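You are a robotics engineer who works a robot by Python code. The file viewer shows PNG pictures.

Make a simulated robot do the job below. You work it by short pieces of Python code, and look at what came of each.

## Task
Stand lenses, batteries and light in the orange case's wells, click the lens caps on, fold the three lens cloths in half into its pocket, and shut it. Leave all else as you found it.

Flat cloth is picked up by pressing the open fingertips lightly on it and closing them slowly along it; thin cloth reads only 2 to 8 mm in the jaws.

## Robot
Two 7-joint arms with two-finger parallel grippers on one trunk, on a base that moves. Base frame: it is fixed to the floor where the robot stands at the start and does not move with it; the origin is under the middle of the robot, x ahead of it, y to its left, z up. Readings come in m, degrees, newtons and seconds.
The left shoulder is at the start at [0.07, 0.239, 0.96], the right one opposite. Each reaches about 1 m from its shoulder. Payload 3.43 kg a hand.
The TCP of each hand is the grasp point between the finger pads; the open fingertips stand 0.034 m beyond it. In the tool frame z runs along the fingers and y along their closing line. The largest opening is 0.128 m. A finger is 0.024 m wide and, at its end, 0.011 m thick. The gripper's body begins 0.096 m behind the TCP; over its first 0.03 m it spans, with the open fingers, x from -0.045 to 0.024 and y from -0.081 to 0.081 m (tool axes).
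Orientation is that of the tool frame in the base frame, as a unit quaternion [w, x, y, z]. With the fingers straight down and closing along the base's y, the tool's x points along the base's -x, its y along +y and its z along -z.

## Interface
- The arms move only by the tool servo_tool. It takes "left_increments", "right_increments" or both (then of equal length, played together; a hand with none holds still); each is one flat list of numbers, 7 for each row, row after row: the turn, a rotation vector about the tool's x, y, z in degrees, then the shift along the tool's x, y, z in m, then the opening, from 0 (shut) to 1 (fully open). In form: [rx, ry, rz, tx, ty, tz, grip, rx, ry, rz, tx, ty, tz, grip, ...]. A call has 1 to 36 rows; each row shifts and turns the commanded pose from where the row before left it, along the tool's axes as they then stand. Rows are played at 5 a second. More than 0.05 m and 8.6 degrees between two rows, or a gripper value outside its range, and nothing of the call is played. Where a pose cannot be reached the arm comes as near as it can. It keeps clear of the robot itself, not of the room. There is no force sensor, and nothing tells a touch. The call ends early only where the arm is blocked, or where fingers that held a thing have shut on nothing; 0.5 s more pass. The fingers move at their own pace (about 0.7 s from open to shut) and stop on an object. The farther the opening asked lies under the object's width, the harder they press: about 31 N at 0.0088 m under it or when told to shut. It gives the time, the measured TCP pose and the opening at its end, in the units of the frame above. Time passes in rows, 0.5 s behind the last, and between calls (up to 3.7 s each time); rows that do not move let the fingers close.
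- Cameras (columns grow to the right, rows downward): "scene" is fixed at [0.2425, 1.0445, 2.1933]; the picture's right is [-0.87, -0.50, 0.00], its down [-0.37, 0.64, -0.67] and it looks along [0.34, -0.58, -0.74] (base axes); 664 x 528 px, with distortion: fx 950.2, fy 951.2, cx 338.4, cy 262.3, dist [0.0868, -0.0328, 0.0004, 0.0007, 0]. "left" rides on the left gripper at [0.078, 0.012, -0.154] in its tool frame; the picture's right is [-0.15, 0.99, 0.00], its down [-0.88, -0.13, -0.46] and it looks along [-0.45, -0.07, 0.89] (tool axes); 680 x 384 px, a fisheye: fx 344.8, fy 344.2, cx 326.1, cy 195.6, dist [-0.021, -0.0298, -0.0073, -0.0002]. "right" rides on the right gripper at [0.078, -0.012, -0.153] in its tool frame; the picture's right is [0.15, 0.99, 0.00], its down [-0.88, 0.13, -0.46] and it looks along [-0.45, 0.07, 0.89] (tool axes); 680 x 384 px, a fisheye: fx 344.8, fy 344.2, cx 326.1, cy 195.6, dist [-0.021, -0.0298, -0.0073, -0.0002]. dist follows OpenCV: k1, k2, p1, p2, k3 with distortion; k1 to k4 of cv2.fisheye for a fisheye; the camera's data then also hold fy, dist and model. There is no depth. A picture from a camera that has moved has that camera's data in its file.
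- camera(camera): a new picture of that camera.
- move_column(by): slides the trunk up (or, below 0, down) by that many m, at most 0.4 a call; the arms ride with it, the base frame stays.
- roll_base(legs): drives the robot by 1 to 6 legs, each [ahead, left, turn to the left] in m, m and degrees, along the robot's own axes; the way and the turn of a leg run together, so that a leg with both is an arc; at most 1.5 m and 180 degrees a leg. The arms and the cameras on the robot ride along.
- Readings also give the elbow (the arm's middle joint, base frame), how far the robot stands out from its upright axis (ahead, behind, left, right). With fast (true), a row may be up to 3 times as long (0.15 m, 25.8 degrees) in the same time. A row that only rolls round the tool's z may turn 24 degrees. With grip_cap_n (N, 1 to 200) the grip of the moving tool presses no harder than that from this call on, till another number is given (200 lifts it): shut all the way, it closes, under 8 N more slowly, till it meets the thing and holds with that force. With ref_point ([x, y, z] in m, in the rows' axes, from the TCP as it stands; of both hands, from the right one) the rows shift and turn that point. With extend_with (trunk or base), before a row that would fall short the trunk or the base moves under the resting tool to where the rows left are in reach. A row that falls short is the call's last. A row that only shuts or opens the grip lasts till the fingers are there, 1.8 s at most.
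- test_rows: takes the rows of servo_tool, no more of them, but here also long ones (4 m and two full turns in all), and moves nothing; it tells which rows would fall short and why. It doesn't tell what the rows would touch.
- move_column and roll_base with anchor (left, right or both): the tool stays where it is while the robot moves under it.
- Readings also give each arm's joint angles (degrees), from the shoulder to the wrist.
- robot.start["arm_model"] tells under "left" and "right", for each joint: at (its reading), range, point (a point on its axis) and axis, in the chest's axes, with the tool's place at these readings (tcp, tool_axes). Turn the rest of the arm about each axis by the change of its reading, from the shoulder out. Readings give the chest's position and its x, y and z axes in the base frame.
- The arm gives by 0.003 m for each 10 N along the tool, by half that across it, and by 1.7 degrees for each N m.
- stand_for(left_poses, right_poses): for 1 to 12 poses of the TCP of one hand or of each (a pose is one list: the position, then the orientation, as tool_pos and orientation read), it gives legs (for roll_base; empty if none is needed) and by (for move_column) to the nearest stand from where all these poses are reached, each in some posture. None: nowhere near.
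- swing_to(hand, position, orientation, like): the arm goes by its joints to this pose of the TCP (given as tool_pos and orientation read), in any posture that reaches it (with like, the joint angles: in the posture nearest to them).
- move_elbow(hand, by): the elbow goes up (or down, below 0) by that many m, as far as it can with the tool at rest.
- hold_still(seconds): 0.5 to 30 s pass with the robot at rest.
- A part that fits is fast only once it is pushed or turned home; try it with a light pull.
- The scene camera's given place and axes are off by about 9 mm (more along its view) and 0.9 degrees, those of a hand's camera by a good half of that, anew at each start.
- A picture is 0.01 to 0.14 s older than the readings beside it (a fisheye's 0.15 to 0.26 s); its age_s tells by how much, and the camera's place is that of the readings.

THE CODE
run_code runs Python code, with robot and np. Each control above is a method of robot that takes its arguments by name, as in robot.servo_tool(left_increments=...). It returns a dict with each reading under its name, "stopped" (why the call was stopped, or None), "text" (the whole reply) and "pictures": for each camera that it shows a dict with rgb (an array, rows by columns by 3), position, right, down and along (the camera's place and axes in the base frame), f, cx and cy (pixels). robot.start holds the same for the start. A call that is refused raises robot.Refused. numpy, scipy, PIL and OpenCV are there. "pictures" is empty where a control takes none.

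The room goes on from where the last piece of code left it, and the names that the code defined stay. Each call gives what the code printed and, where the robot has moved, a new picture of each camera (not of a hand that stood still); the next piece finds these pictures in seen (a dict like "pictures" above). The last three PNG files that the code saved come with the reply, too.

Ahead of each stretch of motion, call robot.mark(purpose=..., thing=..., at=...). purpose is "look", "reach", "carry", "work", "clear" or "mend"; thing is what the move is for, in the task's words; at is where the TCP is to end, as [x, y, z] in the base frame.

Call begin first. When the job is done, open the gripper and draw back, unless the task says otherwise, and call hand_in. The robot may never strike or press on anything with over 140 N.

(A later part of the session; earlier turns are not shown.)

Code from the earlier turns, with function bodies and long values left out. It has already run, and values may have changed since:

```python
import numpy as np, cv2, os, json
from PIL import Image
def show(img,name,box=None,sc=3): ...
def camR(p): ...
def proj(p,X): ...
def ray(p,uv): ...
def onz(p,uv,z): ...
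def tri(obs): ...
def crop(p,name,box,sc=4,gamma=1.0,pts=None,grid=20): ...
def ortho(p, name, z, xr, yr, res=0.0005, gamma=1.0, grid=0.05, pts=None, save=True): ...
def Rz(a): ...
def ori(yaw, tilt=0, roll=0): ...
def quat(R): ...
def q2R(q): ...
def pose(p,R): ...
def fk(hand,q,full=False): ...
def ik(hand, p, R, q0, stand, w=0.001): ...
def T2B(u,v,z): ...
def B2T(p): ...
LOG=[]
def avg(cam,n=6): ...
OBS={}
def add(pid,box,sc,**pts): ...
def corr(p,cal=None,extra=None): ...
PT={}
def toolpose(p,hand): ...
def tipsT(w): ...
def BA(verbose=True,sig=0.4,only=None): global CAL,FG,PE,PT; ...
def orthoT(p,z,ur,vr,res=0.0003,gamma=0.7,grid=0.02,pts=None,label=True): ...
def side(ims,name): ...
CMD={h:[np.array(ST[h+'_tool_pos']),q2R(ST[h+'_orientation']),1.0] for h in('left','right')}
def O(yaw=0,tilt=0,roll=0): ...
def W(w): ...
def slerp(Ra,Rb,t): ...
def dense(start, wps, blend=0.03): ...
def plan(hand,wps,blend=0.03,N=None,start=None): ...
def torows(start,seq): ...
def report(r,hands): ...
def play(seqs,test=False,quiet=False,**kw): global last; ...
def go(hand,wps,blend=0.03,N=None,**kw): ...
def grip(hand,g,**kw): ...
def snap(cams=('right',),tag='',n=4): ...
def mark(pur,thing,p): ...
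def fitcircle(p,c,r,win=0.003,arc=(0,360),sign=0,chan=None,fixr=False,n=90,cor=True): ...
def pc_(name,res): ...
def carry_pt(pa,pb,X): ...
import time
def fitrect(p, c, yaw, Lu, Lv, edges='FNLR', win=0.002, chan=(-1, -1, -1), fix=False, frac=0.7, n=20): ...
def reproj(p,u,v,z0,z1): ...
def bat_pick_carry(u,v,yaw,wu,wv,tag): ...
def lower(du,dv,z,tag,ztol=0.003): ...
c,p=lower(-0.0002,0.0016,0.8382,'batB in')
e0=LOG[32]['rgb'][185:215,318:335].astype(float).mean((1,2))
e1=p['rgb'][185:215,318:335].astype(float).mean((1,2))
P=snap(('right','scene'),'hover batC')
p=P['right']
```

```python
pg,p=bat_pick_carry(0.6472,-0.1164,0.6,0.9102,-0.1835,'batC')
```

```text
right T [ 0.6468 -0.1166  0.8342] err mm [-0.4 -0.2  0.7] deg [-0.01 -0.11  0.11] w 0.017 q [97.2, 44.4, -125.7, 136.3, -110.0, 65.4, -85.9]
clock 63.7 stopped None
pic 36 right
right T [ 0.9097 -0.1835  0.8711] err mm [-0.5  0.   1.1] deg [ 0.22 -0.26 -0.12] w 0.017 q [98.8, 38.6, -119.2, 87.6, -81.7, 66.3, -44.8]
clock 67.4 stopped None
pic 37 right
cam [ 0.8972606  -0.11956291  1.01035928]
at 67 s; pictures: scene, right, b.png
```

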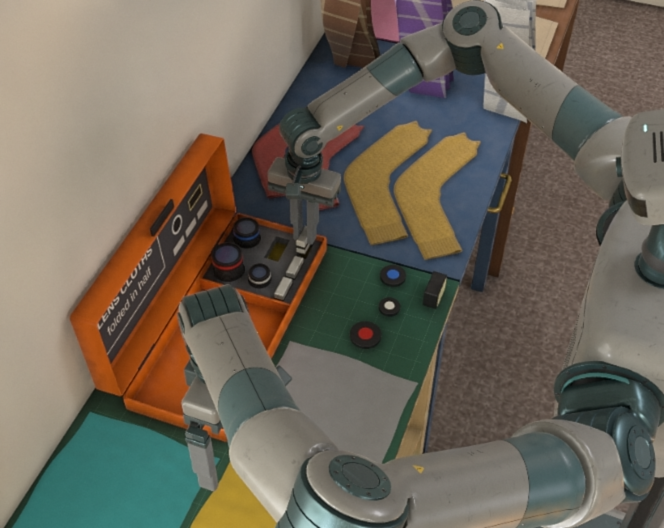

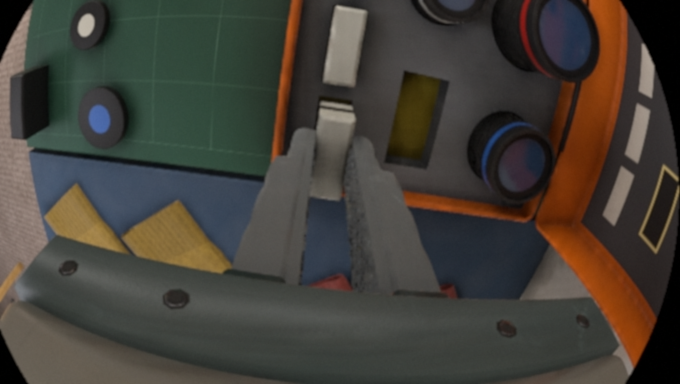

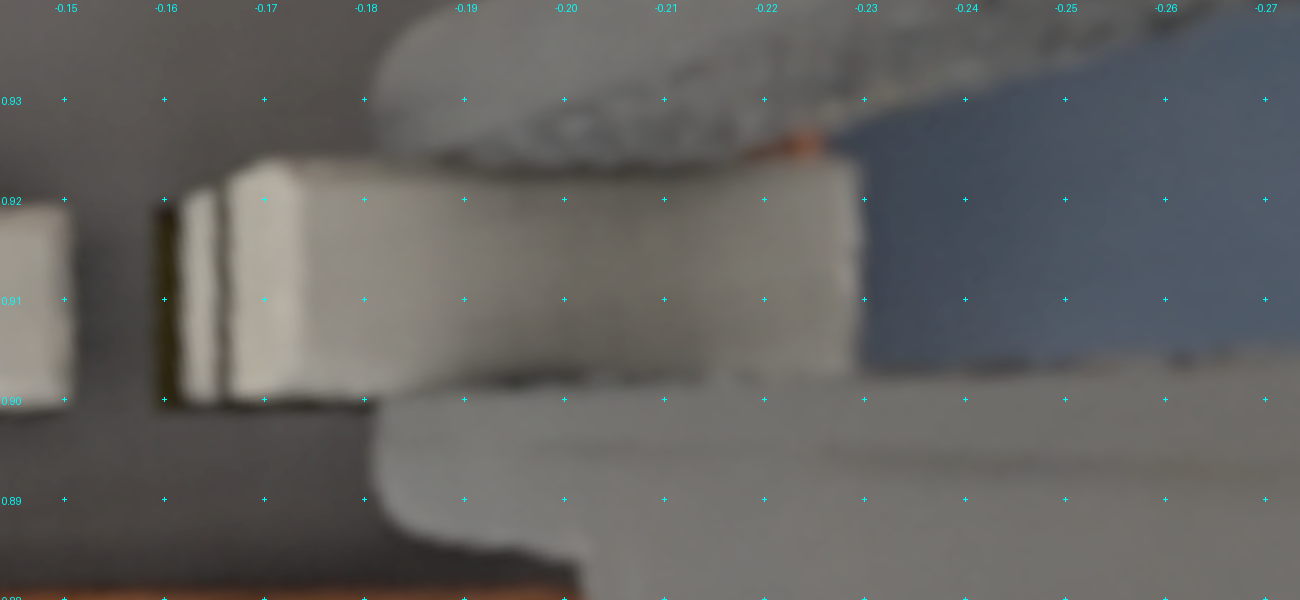

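```python
c,p=lower(-0.0001,-0.0012,0.8382,'batC in')
crop(p,'c.png',(240,60,420,240),4,gamma=0.8)
e0=LOG[37]['rgb'][185:215,318:335,0].astype(float).mean(1); e1=p['rgb'][185:215,318:335,2].astype(float).mean(1)
print(np.argmin(np.diff(e0)),np.argmin(np.diff(e1)))
mark('clear','battery',T2B(c[0],c[1],0.885))
grip('right',W(0.026))
mark('reach','light',T2B(0.638,-0.1773,0.837))
r=go('right',[(T2B(c[0],c[1],0.888),),(T2B(0.6386,-0.1773,0.892),O(-0.8),W(0.074)),(T2B(0.6386,-0.1773,0.872),None,None,0.02)],blend=0.025)
P=snap(('right','scene'),'hover light');p=P['right']
xl=fitrect(p,(0.638,-0.1773,0.817),-0.8,0.026,0.059,'FLR',chan=(-1,2,0))
orthoT(p,0.817,(0.60,0.68),(-0.24,-0.12),res=0.0001,gamma=0.7,grid=0.01).save('b.png')
crop(P['scene'],'a.png',(190,190,400,340),6,gamma=0.7)
```

```text
right T [ 0.9093 -0.1851  0.8392] err mm [-0.8 -0.4  1. ] deg [ 0.15 -0.17 -0.12] w 0.017 q [95.8, 38.1, -119.5, 86.3, -83.4, 64.0, -45.0]
clock 69.1 stopped None
pic 38 right
14 14
right T [ 0.9095 -0.1853  0.8392] err mm [-0.6 -0.6  1. ] deg [ 0.15 -0.17 -0.12] w 0.026 q [95.8, 38.1, -119.5, 86.2, -83.3, 64.1, -45.0]
clock 69.6 stopped None
right T [ 0.6377 -0.1776  0.873 ] err mm [-0.9 -0.3  1. ] deg [ 0.09 -0.24  0.02] w 0.0735 q [103.7, 56.6, -126.1, 139.8, -104.7, 68.4, -95.4]
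clock 73.2 stopped None
pic 39 right
pic 40 scene
rect FLR c [ 0.6372 -0.1789] yaw -0.9 size [0.026  0.0573] mad 0.1 60
at 73 s; pictures: scene, right, c.png, b.png, a.png
```

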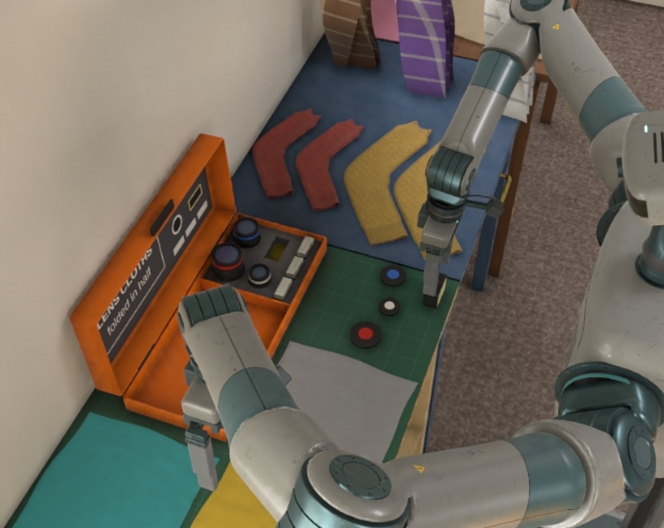

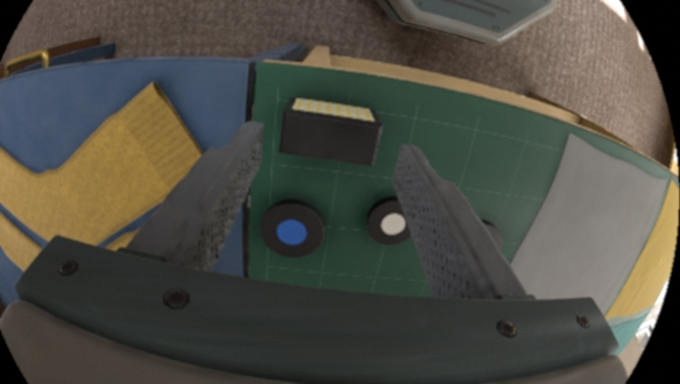

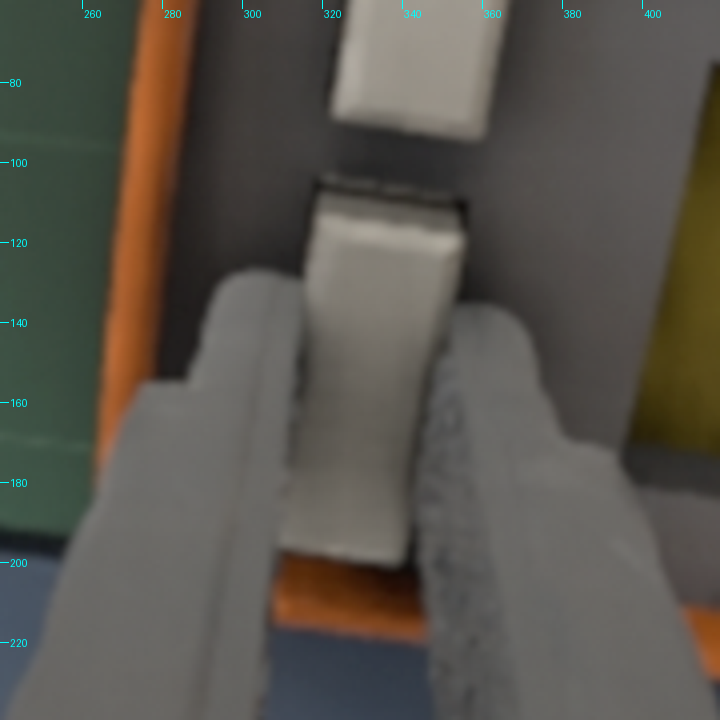

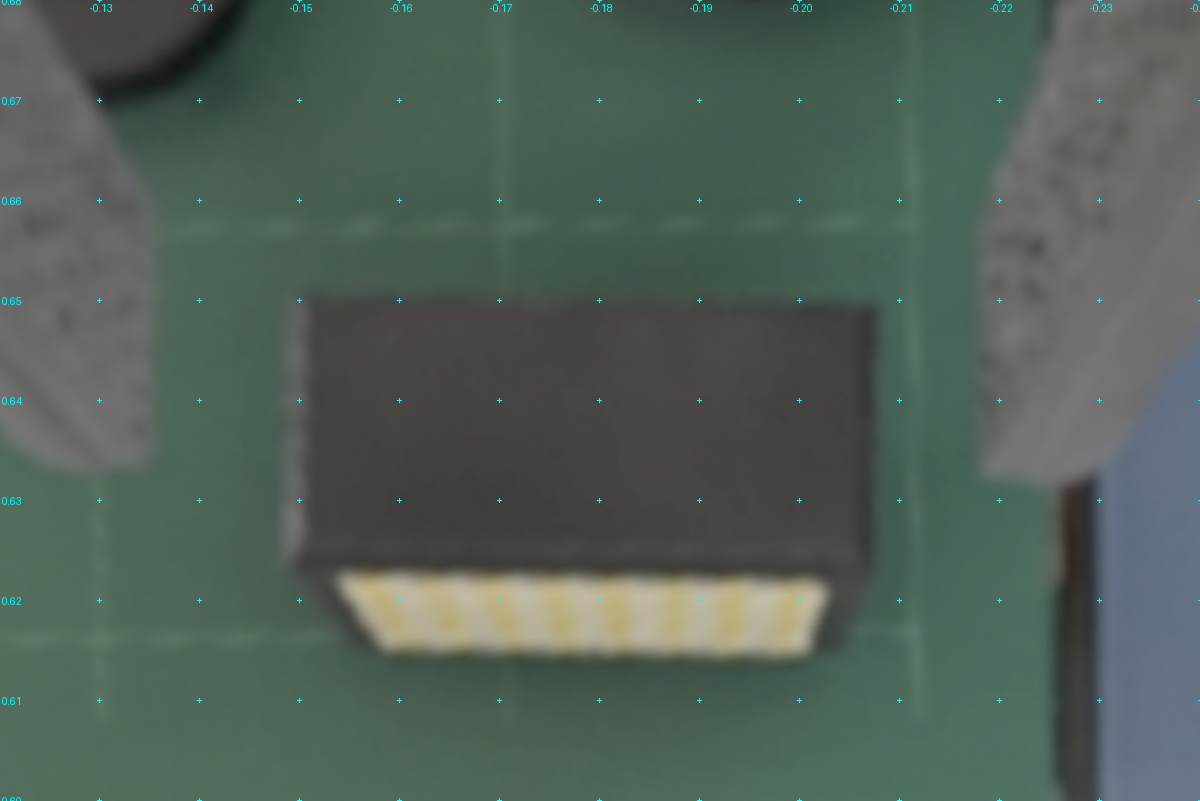

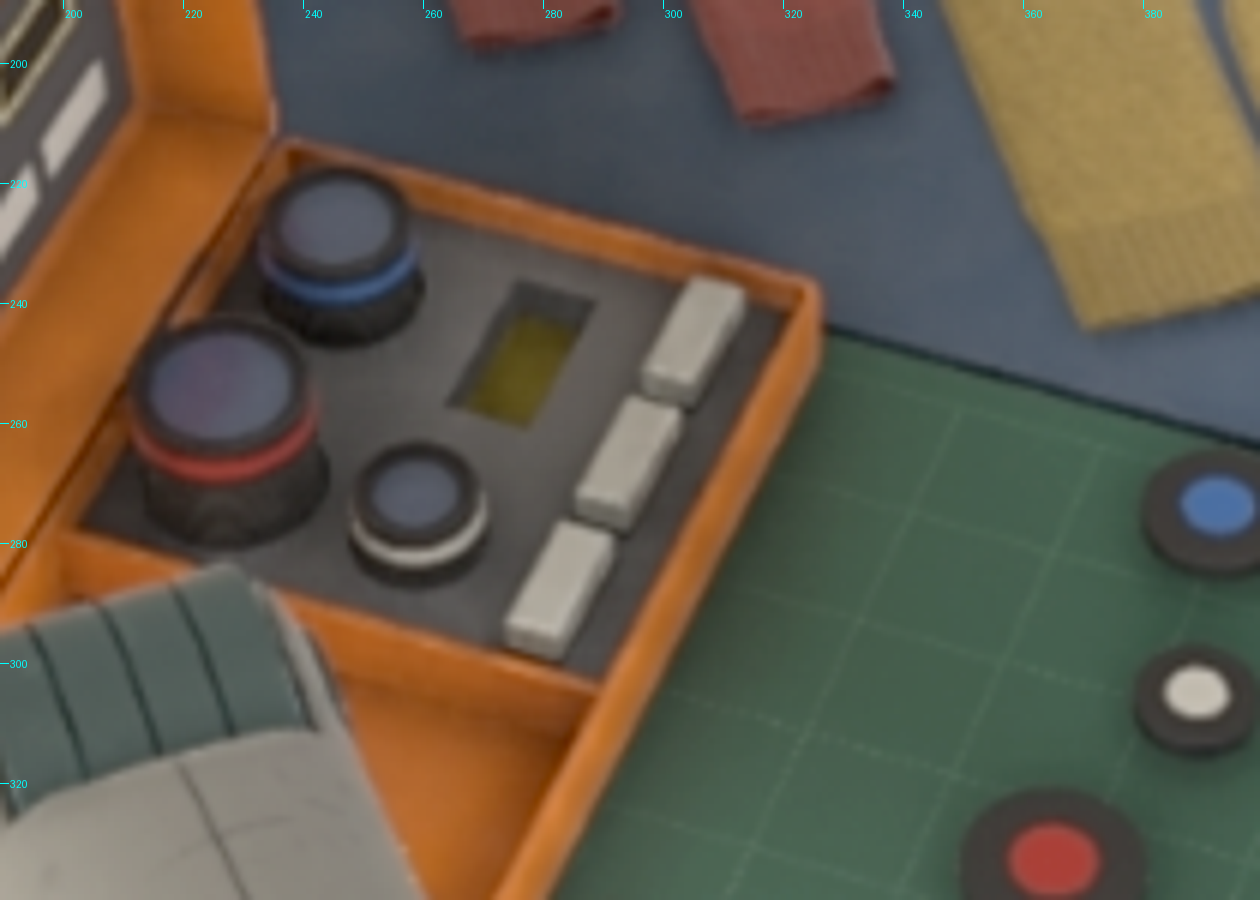

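```python
g=T2B(0.6375,-0.1778,0.8365)
sq=plan('right',[(g,O(-0.9),W(0.070),0.018)]); sq+=[(g,O(-0.9),W(0.070)),(g,O(-0.9),0.0)]
r=play({'right':sq})
pg=snap(('right',),'grip light')['right']
assert 0.054<r['right_width']<0.062
mark('carry','light',T2B(0.9647,-0.1656,0.842))
r=go('right',[(T2B(0.6375,-0.1778,0.90),),(T2B(0.965,-0.1652,0.90),O(0.7)),(T2B(0.965,-0.1652,0.876),None,None,0.02)],blend=0.03)
p=snap(('right',),'over light well')['right']
orthoT(p,0.8,(0.89,1.01),(-0.23,-0.10),res=0.0001,gamma=0.6,grid=0.01).save('b.png')
orthoT(pg,0.817,(0.60,0.68),(-0.24,-0.12),res=0.0001,gamma=0.7,grid=0.01).save('a.png')
print('cam',B2T(corr(p)['position']),B2T(corr(pg)['position']))
```

```text
right T [ 0.6364 -0.1783  0.8374] err mm [-1.1 -0.5  0.9] deg [ 0.11 -0.01  0.  ] w 0.0592 q [96.5, 56.6, -124.5, 137.9, -110.1, 68.0, -94.9]
clock 75.1 stopped None
pic 41 right
right T [ 0.9647 -0.1653  0.877 ] err mm [-0.3 -0.1  1. ] deg [ 0.34 -0.03 -0.1 ] w 0.0592 q [94.6, 32.4, -113.0, 73.6, -80.0, 71.1, -141.8]
clock 78.2 stopped None
pic 42 right
cam [ 0.90139978 -0.17728267  1.01623019] [ 0.57284229 -0.18823765  0.9766117 ]
at 78 s; pictures: scene, right, b.png, a.png
```

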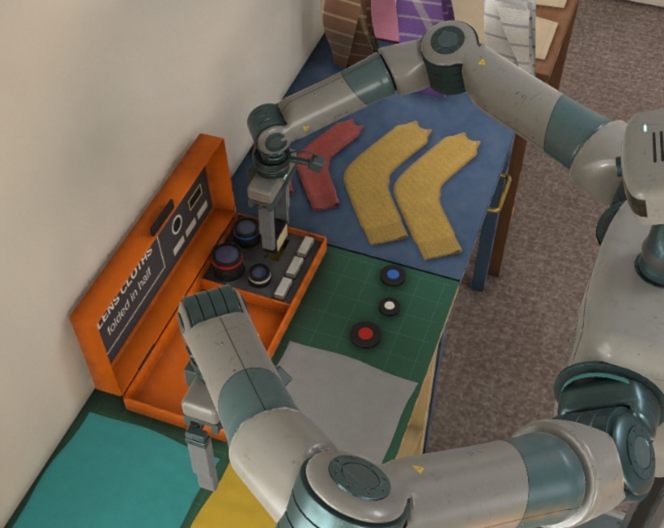

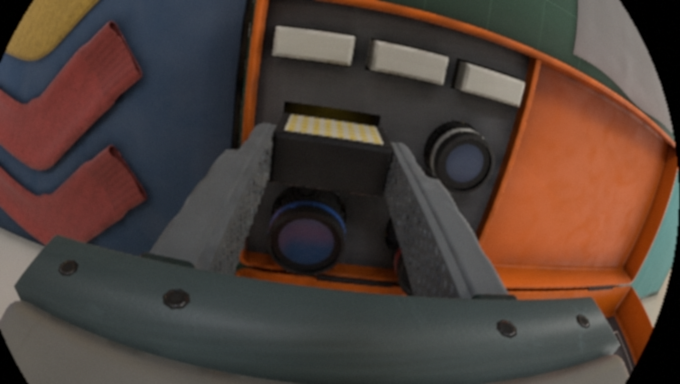

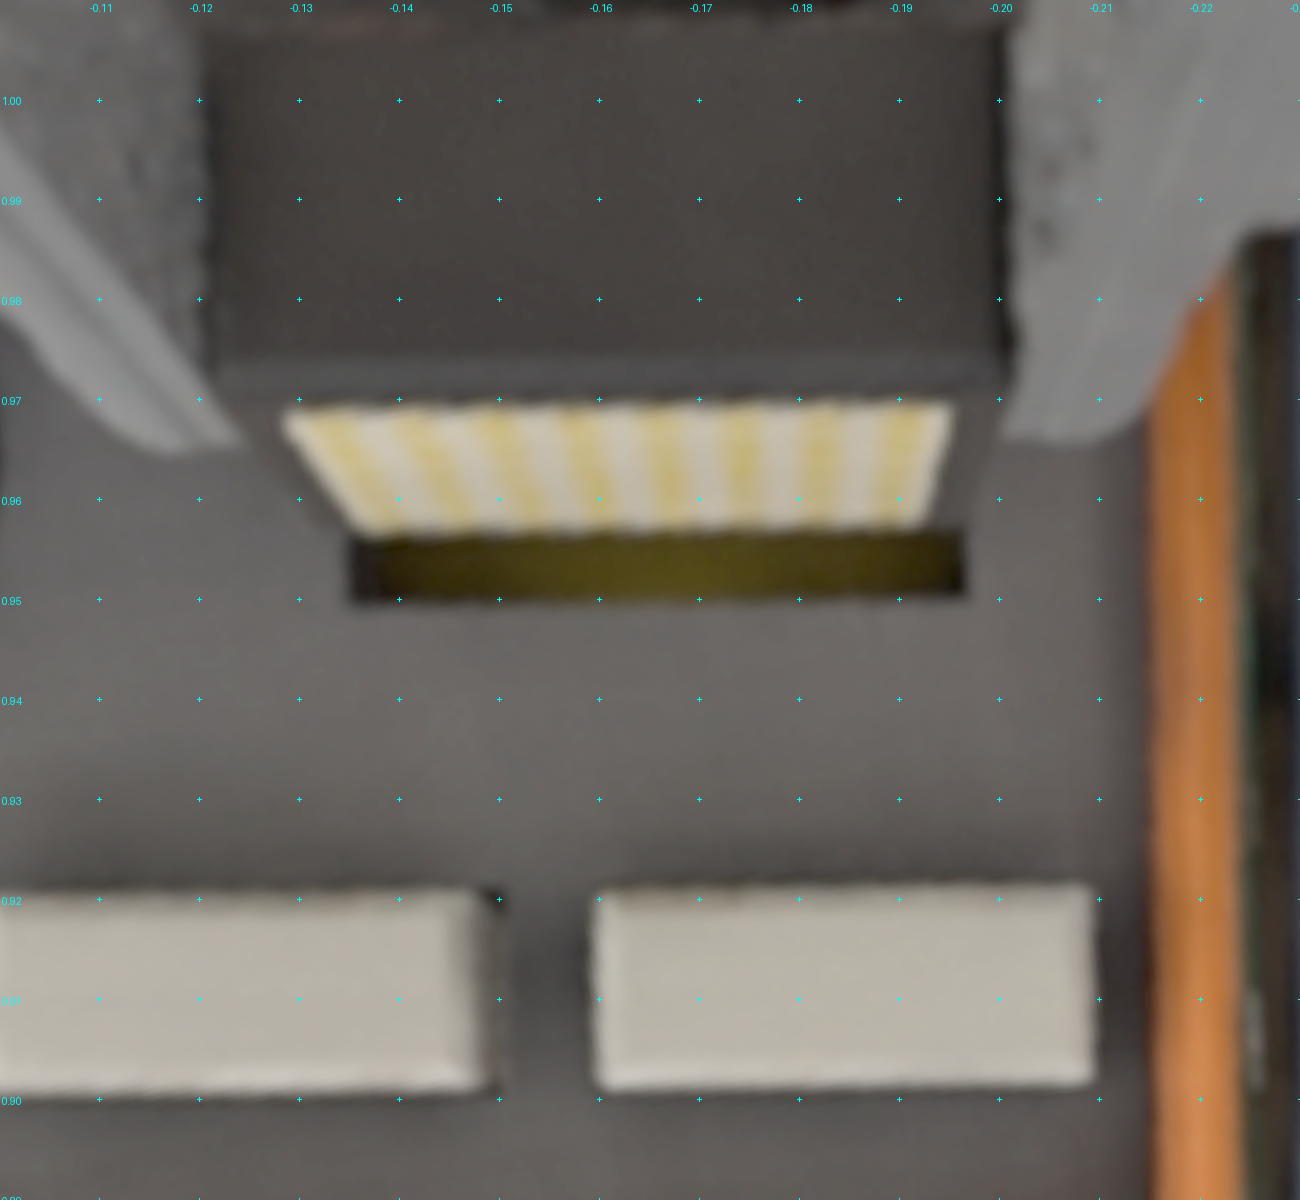

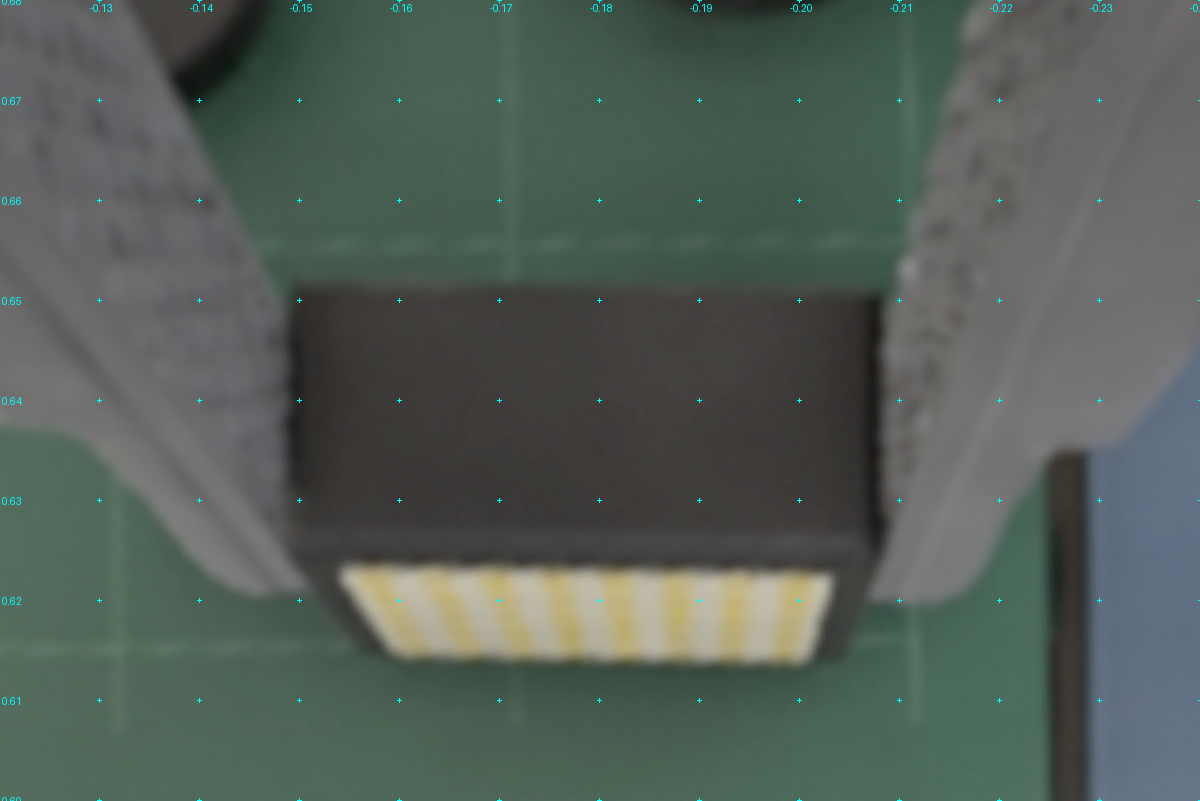

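```python
c,p=lower(-0.0006,-0.0006,0.8412,'light in')
crop(p,'c.png',(240,60,420,240),4,gamma=0.6)
mark('clear','light',T2B(c[0],c[1],0.885))
grip('right',W(0.067))
P=snap(('right',),'light released')
def around(p,X,h=45,sc=5,gamma=0.5):
    u,v=proj(corr(p),X)[0]; u=int(np.clip(u,h,p['rgb'].shape[1]-h));v=int(np.clip(v,h,p['rgb'].shape[0]-h))
    im=p['rgb'][v-h:v+h,u-h:u+h]/255.; return Image.fromarray((im**gamma*255).astype(np.uint8)).resize((2*h*sc,2*h*sc),Image.BICUBIC)
side([around(LOG[i],PT[n]) for i,n in((26,'rdot'),(23,'rdot'),(39,'bdot'))],'a.png')
side([around(LOG[i],X,55,4) for i,X in((26,T2B(1.031,-0.08,0.845)),(32,T2B(1.031,-0.08,0.845)),(37,T2B(1.032,-0.17,0.833)))],'b.png')
```

```text
right T [ 0.964  -0.1665  0.8426] err mm [-0.4 -0.7  1.4] deg [ 0.22 -0.13 -0.1 ] w 0.0592 q [92.3, 31.6, -114.8, 72.2, -80.4, 67.8, -142.2]
clock 80.2 stopped None
pic 43 right
right T [ 0.9643 -0.1655  0.8426] err mm [-0.1  0.3  1.4] deg [ 0.24  0.1  -0.1 ] w 0.0673 q [92.3, 31.4, -114.8, 72.1, -80.3, 68.0, -142.2]
clock 80.8 stopped None
pic 44 right
at 81 s; pictures: scene, right, c.png, a.png, b.png
```

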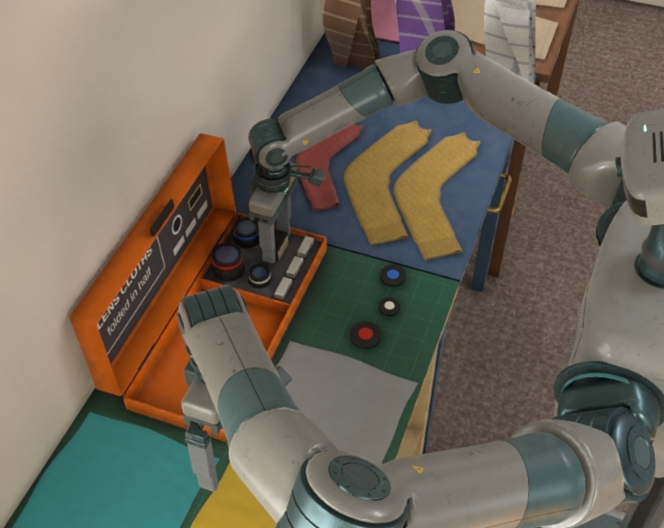

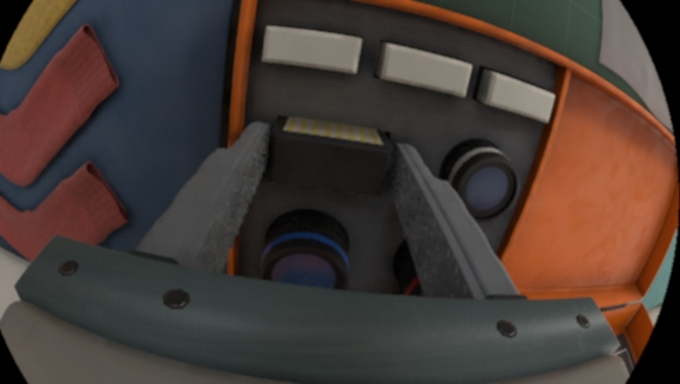

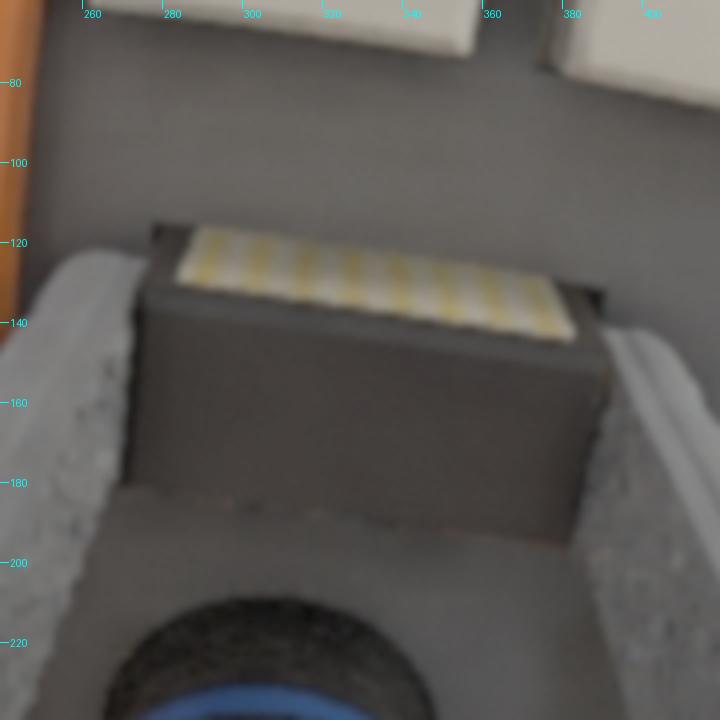

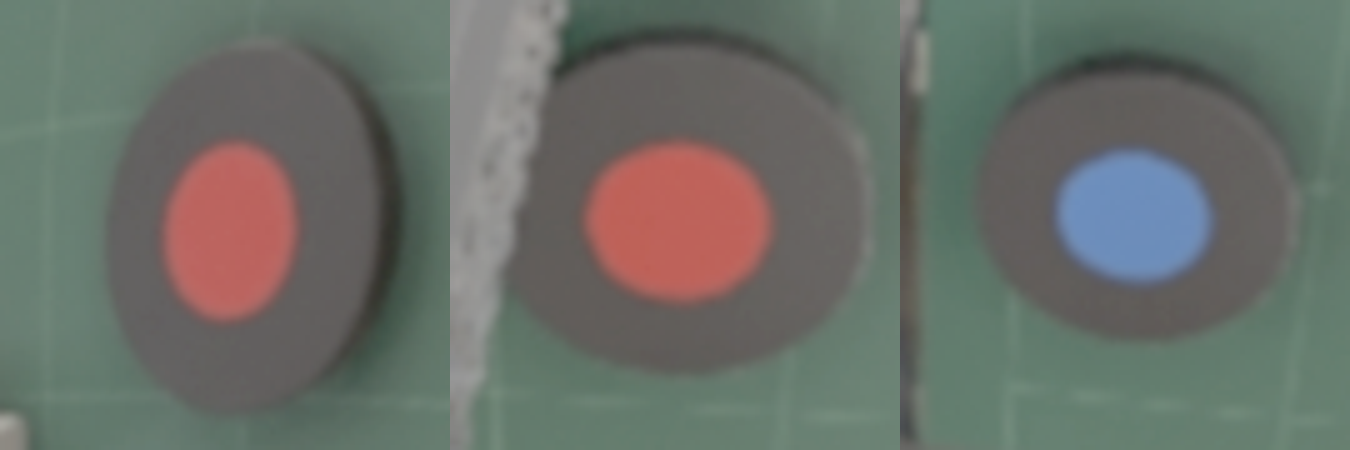

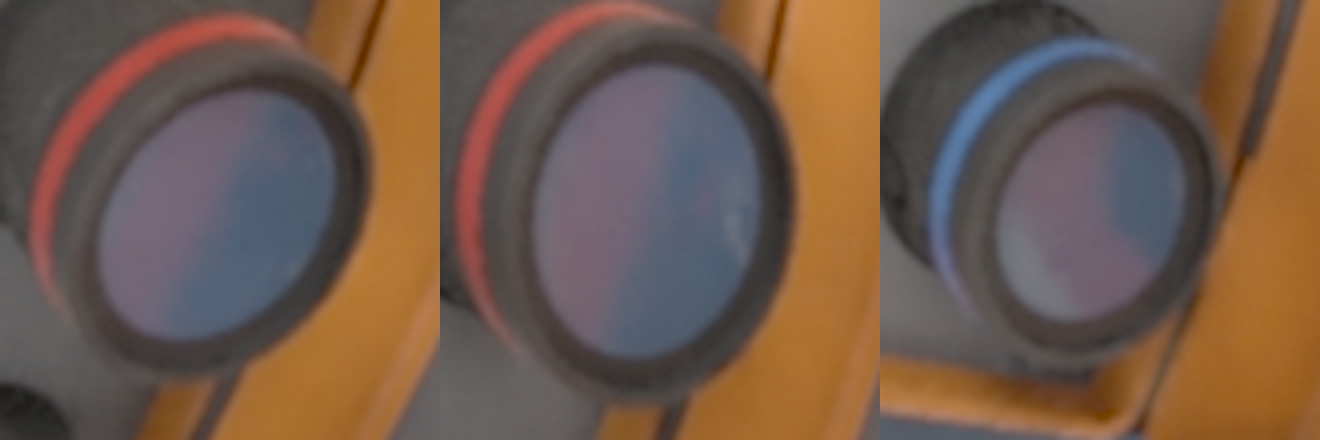

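```python
CMD['right'][0]=CMD['right'][0]+T2B(-0.0004,0,0.001)
GL={}
for n,i,c,r0 in(('blue',10,(1.032,-0.170,0.833),.0184),('red',16,(1.0314,-0.0796,0.845),.0224),('white',22,(0.9637,-0.0775,0.8227),.0134)):
    res=fitcircle(LOG[i],T2B(*c),r0,chan=(-1,-1,-1)); pc_(n+' released',res); GL[n]=res[0]
    for j in(14,20,26,32,37,42,44):
        try:
            res=fitcircle(LOG[j],GL[n],r0,chan=(-1,-1,-1),win=.002)
            if abs(res[1]-r0)<.0005 and res[2]<.15: pc_('    '+str(j),res)
        except Exception as e: pass
# cap outline: far top edge and near bottom edge
for n,i,r0,far,near in(('rdot',26,.0285,(120,240),(-50,50)),('rdot',23,.0285,(-50,50),(130,230)),('bdot',39,.0245,(-60,60),(130,230)),('bdot',37,.0245,(130,250),(-30,60))):
    res=fitcircle(LOG[i],PT[n],.0135,win=.003); pc_(n,res); c=res[0]
    f=fitcircle(LOG[i],c,r0,arc=far,win=.003,chan=(-1,2,0)); E=f[3]; rt=np.median(np.linalg.norm(E[:,:2]-c[:2],axis=1))
    f=fitcircle(LOG[i],c,r0+.003,arc=near,win=.004,chan=(0,1,0)); E=f[3]; cp=corr(LOG[i])['position']
    zs=np.arange(0.77,0.79,0.0002); er=[np.median(np.abs(np.linalg.norm((cp+(E-cp)*((z-cp[2])/(c[2]-cp[2])))[:,:2]-c[:2],axis=1)-rt)) for z in zs]
    print('   outer dia',round(2*rt,4),'lower edge z',zs[np.argmin(er)].round(4))
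c=B2T(CMD['right'][0])
mark('reach','blue lens cap',T2B(0.7287,-0.1958,0.816))
r=go('right',[(T2B(c[0],c[1],0.895),),(T2B(0.7290,-0.1958,0.895),O(0),W(0.066)),(T2B(0.7290,-0.1958,0.845),None,None,0.025)],blend=0.03)
P=snap(('right','scene'),'hover bcap');p=P['right']
res=fitcircle(p,PT['bdot'],.0122);pc_('bdot',res)
crop(P['scene'],'a.png',(190,190,400,340),6,gamma=0.7)
```

```text
blue released T [ 1.0327 -0.1707  0.833 ] dia 0.0367 mad 0.02 90
    14 T [ 1.0321 -0.1687  0.833 ] dia 0.0364 mad 0.07 90
    20 T [ 1.0314 -0.1693  0.833 ] dia 0.0365 mad 0.08 67
    32 T [ 1.03   -0.1693  0.833 ] dia 0.0367 mad 0.08 90
    37 T [ 1.0301 -0.1692  0.833 ] dia 0.0367 mad 0.07 90
    42 T [ 1.0318 -0.17    0.833 ] dia 0.0366 mad 0.09 90
    44 T [ 1.0324 -0.1699  0.833 ] dia 0.0367 mad 0.09 53
red released T [ 1.0317 -0.0797  0.845 ] dia 0.0447 mad 0.09 90
    20 T [ 1.0306 -0.0794  0.845 ] dia 0.0444 mad 0.07 90
    26 T [ 1.0302 -0.0792  0.845 ] dia 0.0447 mad 0.06 90
    32 T [ 1.0292 -0.0793  0.845 ] dia 0.0446 mad 0.05 90
    37 T [ 1.0294 -0.0792  0.845 ] dia 0.0447 mad 0.06 82
white released T [ 0.9638 -0.0775  0.8227] dia 0.0267 mad 0.05 90
    26 T [ 0.9624 -0.0773  0.8227] dia 0.0267 mad 0.05 70
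    32 T [ 0.9616 -0.0774  0.8227] dia 0.0266 mad 0.05 90
    42 T [ 0.9635 -0.0777  0.8227] dia 0.0265 mad 0.1 90
    44 T [ 0.9638 -0.0769  0.8227] dia 0.0268 mad 0.09 90
rdot T [ 0.7293 -0.0371  0.7883] dia 0.0277 mad 0.1 90
   outer dia 0.0581 lower edge z 0.7788
rdot T [ 0.7292 -0.0373  0.7883] dia 0.0276 mad 0.1 90
   outer dia 0.0583 lower edge z 0.779
bdot T [ 0.7259 -0.1958  0.7884] dia 0.0238 mad 0.09 90
   outer dia 0.0496 lower edge z 0.779
bdot T [ 0.7286 -0.194   0.7884] dia 0.0236 mad 0.06 90
   outer dia 0.0499 lower edge z 0.7792
right T [ 0.7282 -0.196   0.845 ] err mm [-0.8 -0.2  0. ] deg [0.01 0.11 0.14] w 0.0673 q [98.5, 54.1, -122.0, 122.5, -99.8, 66.2, -110.9]
clock 83.5 stopped None
pic 45 right
pic 46 scene
bdot T [ 0.7269 -0.1957  0.7884] dia 0.0236 mad 0.08 90
at 83 s; pictures: scene, right, a.png
```

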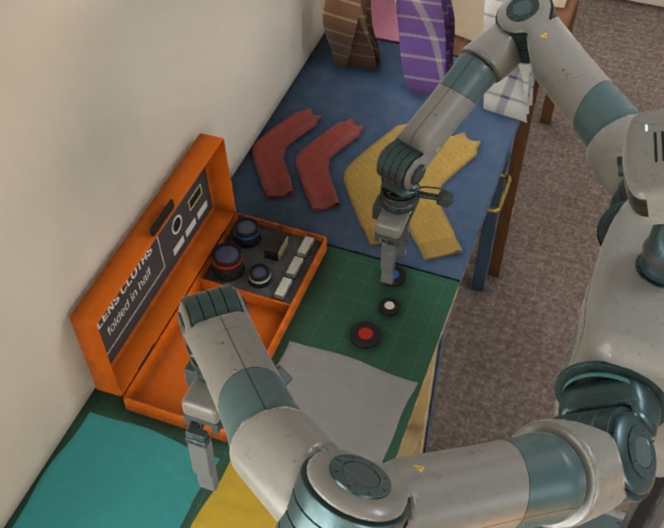

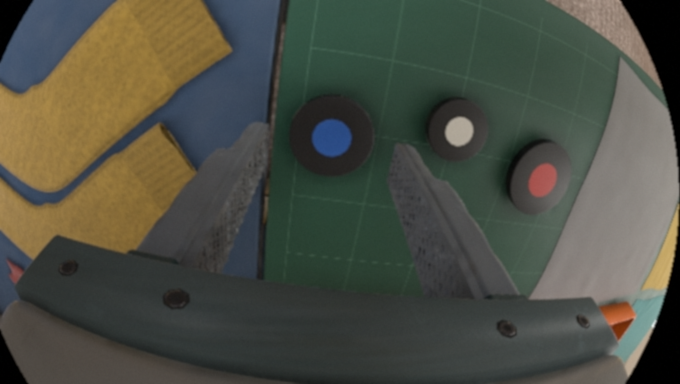

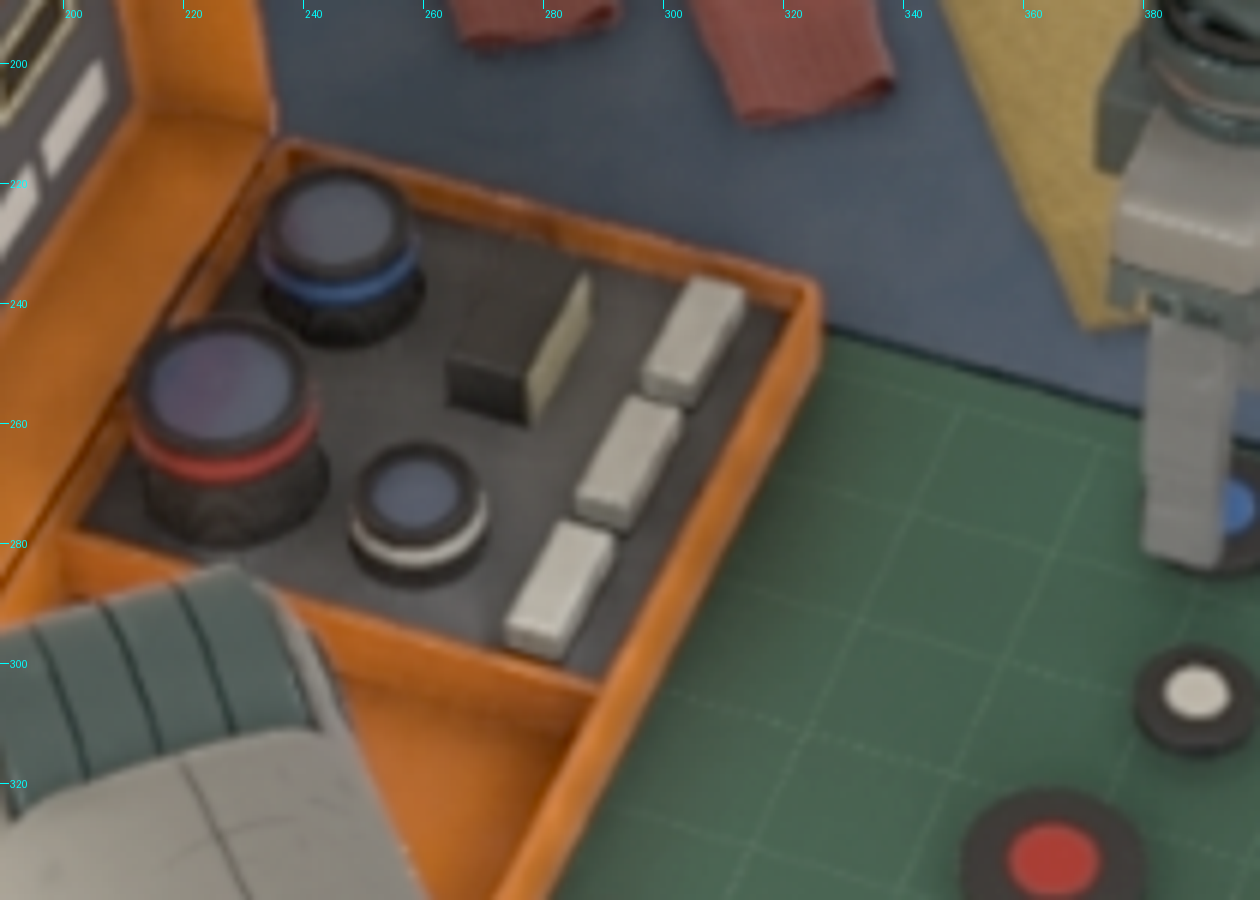

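```python
def tryobs(i,n,X,r0,chan=None,tolr=.0005):
    uv=proj(corr(LOG[i]),X)[0]
    if not(15<uv[0]<660 and 12<uv[1]<280): return
    try: res=fitcircle(LOG[i],X,r0,chan=chan,win=.003)
    except Exception: return
    E=res[3]; d=np.abs(np.linalg.norm(E[:,:2]-res[0][:2],axis=1)-res[1])
    if abs(res[1]-r0)<tolr and (d<.0004).sum()>62: OBS[(i,n)]=proj(corr(LOG[i]),res[0])[0]; return True
for i in [p['id'] for p in LOG if p['cam']=='right' and p['id']>5]:
    got=[n for n,r0 in(('rdot',.0139),('wdot',.010),('bdot',.0119)) if tryobs(i,n,PT[n],r0)]
    for n,k,r0,i0 in(('Gb','blue',.0183,10),('Gr','red',.0223,16),('Gw','white',.0134,22)):
        if i>=i0 and tryobs(i,n,GL[k],r0,chan=(-1,-1,-1)): got.append(n); PT.setdefault(n,GL[k].copy())
    print(i,got,end='; ')
for n,k,r0 in(('Gb','blue',.0183),('Gr','red',.0223),('Gw','white',.0134)): print(tryobs(46,n,GL[k],r0,chan=(-1,-1,-1),tolr=.001))
t0=time.time();BA(only=['rdot','wdot','bdot','Gb','Gr','Gw','gFR','gNR','tFR','yNL','wwell','div']);print(time.time()-t0)
```

```text
6 []; 7 []; 8 []; 9 []; 10 ['Gb']; 11 ['rdot']; 13 ['rdot']; 14 ['Gb']; 15 ['Gb']; 16 ['Gb', 'Gr']; 17 ['rdot', 'bdot']; 19 ['rdot']; 20 ['Gb', 'Gr']; 21 []; 22 ['Gw']; 23 ['rdot', 'wdot', 'bdot']; 25 ['wdot', 'bdot']; 26 ['rdot', 'wdot', 'bdot', 'Gr', 'Gw']; 28 ['rdot', 'wdot', 'Gr', 'Gw']; 29 ['bdot']; 31 ['bdot']; 32 ['wdot', 'bdot', 'Gb', 'Gr', 'Gw']; 33 ['wdot', 'bdot', 'Gb', 'Gr', 'Gw']; 34 ['wdot', 'bdot']; 36 ['bdot']; 37 ['wdot', 'bdot', 'Gb', 'Gr']; 38 ['wdot', 'bdot', 'Gb', 'Gr']; 39 ['wdot', 'bdot']; 41 ['bdot']; 42 ['Gb', 'Gw']; 43 ['Gw']; 44 ['Gw']; 45 ['rdot', 'wdot', 'bdot']; True
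True
True
scene [  1.6   5.4 -20.8] [-0.12  0.34 -0.39]
left [-0.2 -4.7  2.8] [-0.03 -0.91 -0.12]
right [-1.5  6.3 18.6] [-0.33 -0.28 -0.41]
sd right [0.4 0.6 1.2] [0.1  0.07 0.06] FG [-0.4  0.3 -0.1] tip [[-1.4, -0.7], [-1.5, 0.5], [-0.3, -0.1], [-1.3, 0.2], [0.3, 0.3], [0.4, -0.0], [-0.7, 0.8], [-0.1, -0.6], [0.6, -0.0], [0.3, 0.2], [-1.2, 0.7]]
0 right rms 0.23 [] [0.1 0.3 0.3] [-0.01  0.05 -0.04]
1 left rms 0.27 [] [-0.4 -0.2 -1.1] [ 0.04  0.   -0.14]
2 scene rms 0.43 []  
3 right rms 0.18 [] [ 0.4 -0.1  0.2] [-0.01  0.    0.06]
4 left rms 0.42 [('rwell', [-0.4, 2.1])] [ 0.2 -0.3 -0.1] [ 0.   -0.02  0.07]
5 scene rms 0.34 [('div', [-0.3, 1.3])]  
6 right rms 0.21 [] [ 0.3 -0.   0.5] [0.01 0.03 0.03]
7 right rms 0.07 [] [ 0.4 -0.3 -0. ] [0.02 0.02 0.  ]
8 right rms 0.22 [] [-0.2 -0.2  0.1] [ 0.01 -0.03 -0.  ]
9 right rms 0.07 [] [-0.   0.2  0. ] [-0.01 -0.01  0.02]
10 right rms 0.09 [] [ 0.5 -0.5 -0. ] [0.02 0.02 0.  ]
11 right rms 0.08 [] [-0.1 -0.2  0.2] [ 0.   -0.02  0.01]
13 right rms 0.11 [] [-0.3  0.   0.3] [-0.01 -0.03 -0.01]
14 right rms 0.12 [] [-0.6 -0.2 -0.4] [ 0.03 -0.03 -0.03]
15 right rms 0.04 [] [ 0.2 -0.1  0.1] [0.01 0.01 0.01]
16 right rms 0.06 [] [ 0.2 -0.5  0.2] [0.02 0.02 0.01]
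17 right rms 0.09 [] [0.5 0.2 0.1] [-0.02  0.03  0.03]
19 right rms 0.06 [] [-0.3 -0.   0.1] [-0.   -0.02 -0.01]
20 right rms 0.15 [] [-0.2  0.1 -0.2] [-0.   -0.01 -0.04]
22 right rms 0.06 [] [ 0.1 -0.4 -0. ] [0.02 0.   0.  ]
23 right rms 0.05 [] [0.  0.3 0.1] [-0.02  0.01 -0.01]
25 right rms 0.12 [] [ 0.2 -0.4  0.3] [0.03 0.04 0.01]
26 right rms 0.07 [] [ 0.1 -0.   0.3] [0.01 0.02 0.03]
28 right rms 0.07 [] [ 0.2  0.3 -0.1] [-0.01  0.   -0.02]
29 right rms 0.12 [] [-0.   0.7 -0. ] [-0.05 -0.   -0.02]
31 right rms 0.1 [] [ 0.2 -0.4  0.2] [0.03 0.02 0.01]
32 right rms 0.08 [] [ 0.4  0.3 -0.6] [-0.02  0.    0.  ]
33 right rms 0.06 [] [0.3 0.3 0.1] [-0.01  0.01 -0.01]
34 right rms 0.06 [] [-0.   0.  -0.1] [-0. -0. -0.]
36 right rms 0.11 [] [ 0.3 -0.4  0.2] [0.03 0.03 0.01]
37 right rms 0.1 [] [ 0.1  0.9 -0.4] [-0.04  0.02 -0.06]
38 right rms 0.06 [] [ 0.4  0.5 -0.5] [-0.01  0.01  0.04]
39 right rms 0.13 [] [-0.   1.4 -0.1] [-0.07 -0.   -0.  ]
41 right rms 0.06 [] [ 0.2 -0.1  0. ] [ 0.01  0.02 -0.  ]
42 right rms 0.12 [] [-0.  -0.1 -0.3] [0.01 0.   0.  ]
43 right rms 0.05 [] [-0.1 -0.3  0.1] [ 0.02 -0.01 -0.01]
44 right rms 0.09 [] [-0.3 -0.5  0.1] [ 0.02 -0.02 -0.01]
45 right rms 0.14 [] [-0.2  1.3 -0.3] [-0.04  0.01  0.02]
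46 scene rms 0.13 []  
Gb [1.0457 0.003  0.8331] T [ 1.0319 -0.1697] [0.5 0.4 1.4]
Gr [1.0299 0.0922 0.8452] T [ 1.031 -0.079] [0.5 0.3 1.4]
Gw [0.9624 0.083  0.8232] T [ 0.9629 -0.077 ] [0.3 0.3 1.4]
bdot [ 0.7504 -0.0724  0.7887] T [ 0.7281 -0.1953] [0.3 0.3 1.4]
div [0.8758 0.1121 0.8077] T [ 0.8823 -0.034 ] [1.1 0.5 2.5]
gFR [0.8428 0.1653 0.7797] T [0.8585 0.0239] [0.6 0.5 1.5]
gNR [0.5926 0.1282 0.7798] T [0.6056 0.0286] [0.7 0.9 1.6]
rdot [0.7257 0.0842 0.7887] T [ 0.7296 -0.0368] [0.4 0.3 1.3]
tFR [1.0623 0.4736 0.78  ] T [1.1259 0.2918] [1.3 0.8 1.6]
wdot [0.7191 0.0015 0.7886] T [ 0.7095 -0.1172] [0.3 0.3 1.3]
wwell [0.9631 0.0826 0.8004] T [ 0.9636 -0.0775] [0.4 0.3 1.4]
yNL [0.5053 0.6352 0.78  ] T [0.6032 0.543 ] [1.1 1.4 1.6]
14.385434865951538
at 83 s; pictures: none, as the robot has not moved
```

```python
def cap_pick_carry(n,r0,u,v,wopen,wmin,gl,tag):
    g=T2B(u,v,0.8165)
    sq=plan('right',[(g,O(0),W(wopen),0.012)]); sq+=[(g,O(0),W(wopen)),(g,O(0),0.0)]
    r=play({'right':sq},grip_cap_n=200)
    pg=snap(('right',),'grip '+tag)['right']
    res=fitcircle(pg,PT[n],r0); pc_('dot in grip',res); dot=res[0]
    assert wmin<r['right_width']<wopen-0.005
    t=B2T(PT[gl]); zt=t[2]+0.038
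    mark('carry',tag,T2B(t[0],t[1],zt))
    r=go('right',[(T2B(u,v,0.915),),(T2B(t[0],t[1],0.915),),(T2B(t[0],t[1],zt+0.02),None,None,0.015)],blend=0.04)
    p=snap(('right',),'over lens '+tag)['right']
    d=carry_pt(pg,p,dot); print('dot pred',B2T(d).round(4)); res=fitcircle(p,d,r0); pc_('dot now',res)
    crop(p,'a.png',(220,50,440,240),6,gamma=0.55)
    return pg,p,dot
pg,p,dot=cap_pick_carry('bdot',.0119,0.7284,-0.1954,0.062,0.044,'Gb','blue lens cap')
```

```text
right T [ 0.7277 -0.1962  0.8167] err mm [-0.7 -0.8  0.2] deg [ 0.1  -0.12  0.14] w 0.05 q [96.2, 53.1, -123.8, 121.2, -102.8, 63.3, -110.1]
clock 85.5 stopped None
pic 47 right
dot in grip T [ 0.7281 -0.1957  0.7887] dia 0.024 mad 0.09 90
right T [ 1.0316 -0.1696  0.8915] err mm [-0.3  0.1  0.4] deg [ 0.1  -0.12  0.14] w 0.05 q [92.6, 23.8, -111.4, 51.7, -75.2, 75.3, -154.4]
clock 88.5 stopped None
pic 48 right
dot pred [ 1.032  -0.1691  0.8634]
dot now T [ 1.0321 -0.1691  0.8634] dia 0.024 mad 0.09 90
at 89 s; pictures: scene, right, a.png
```

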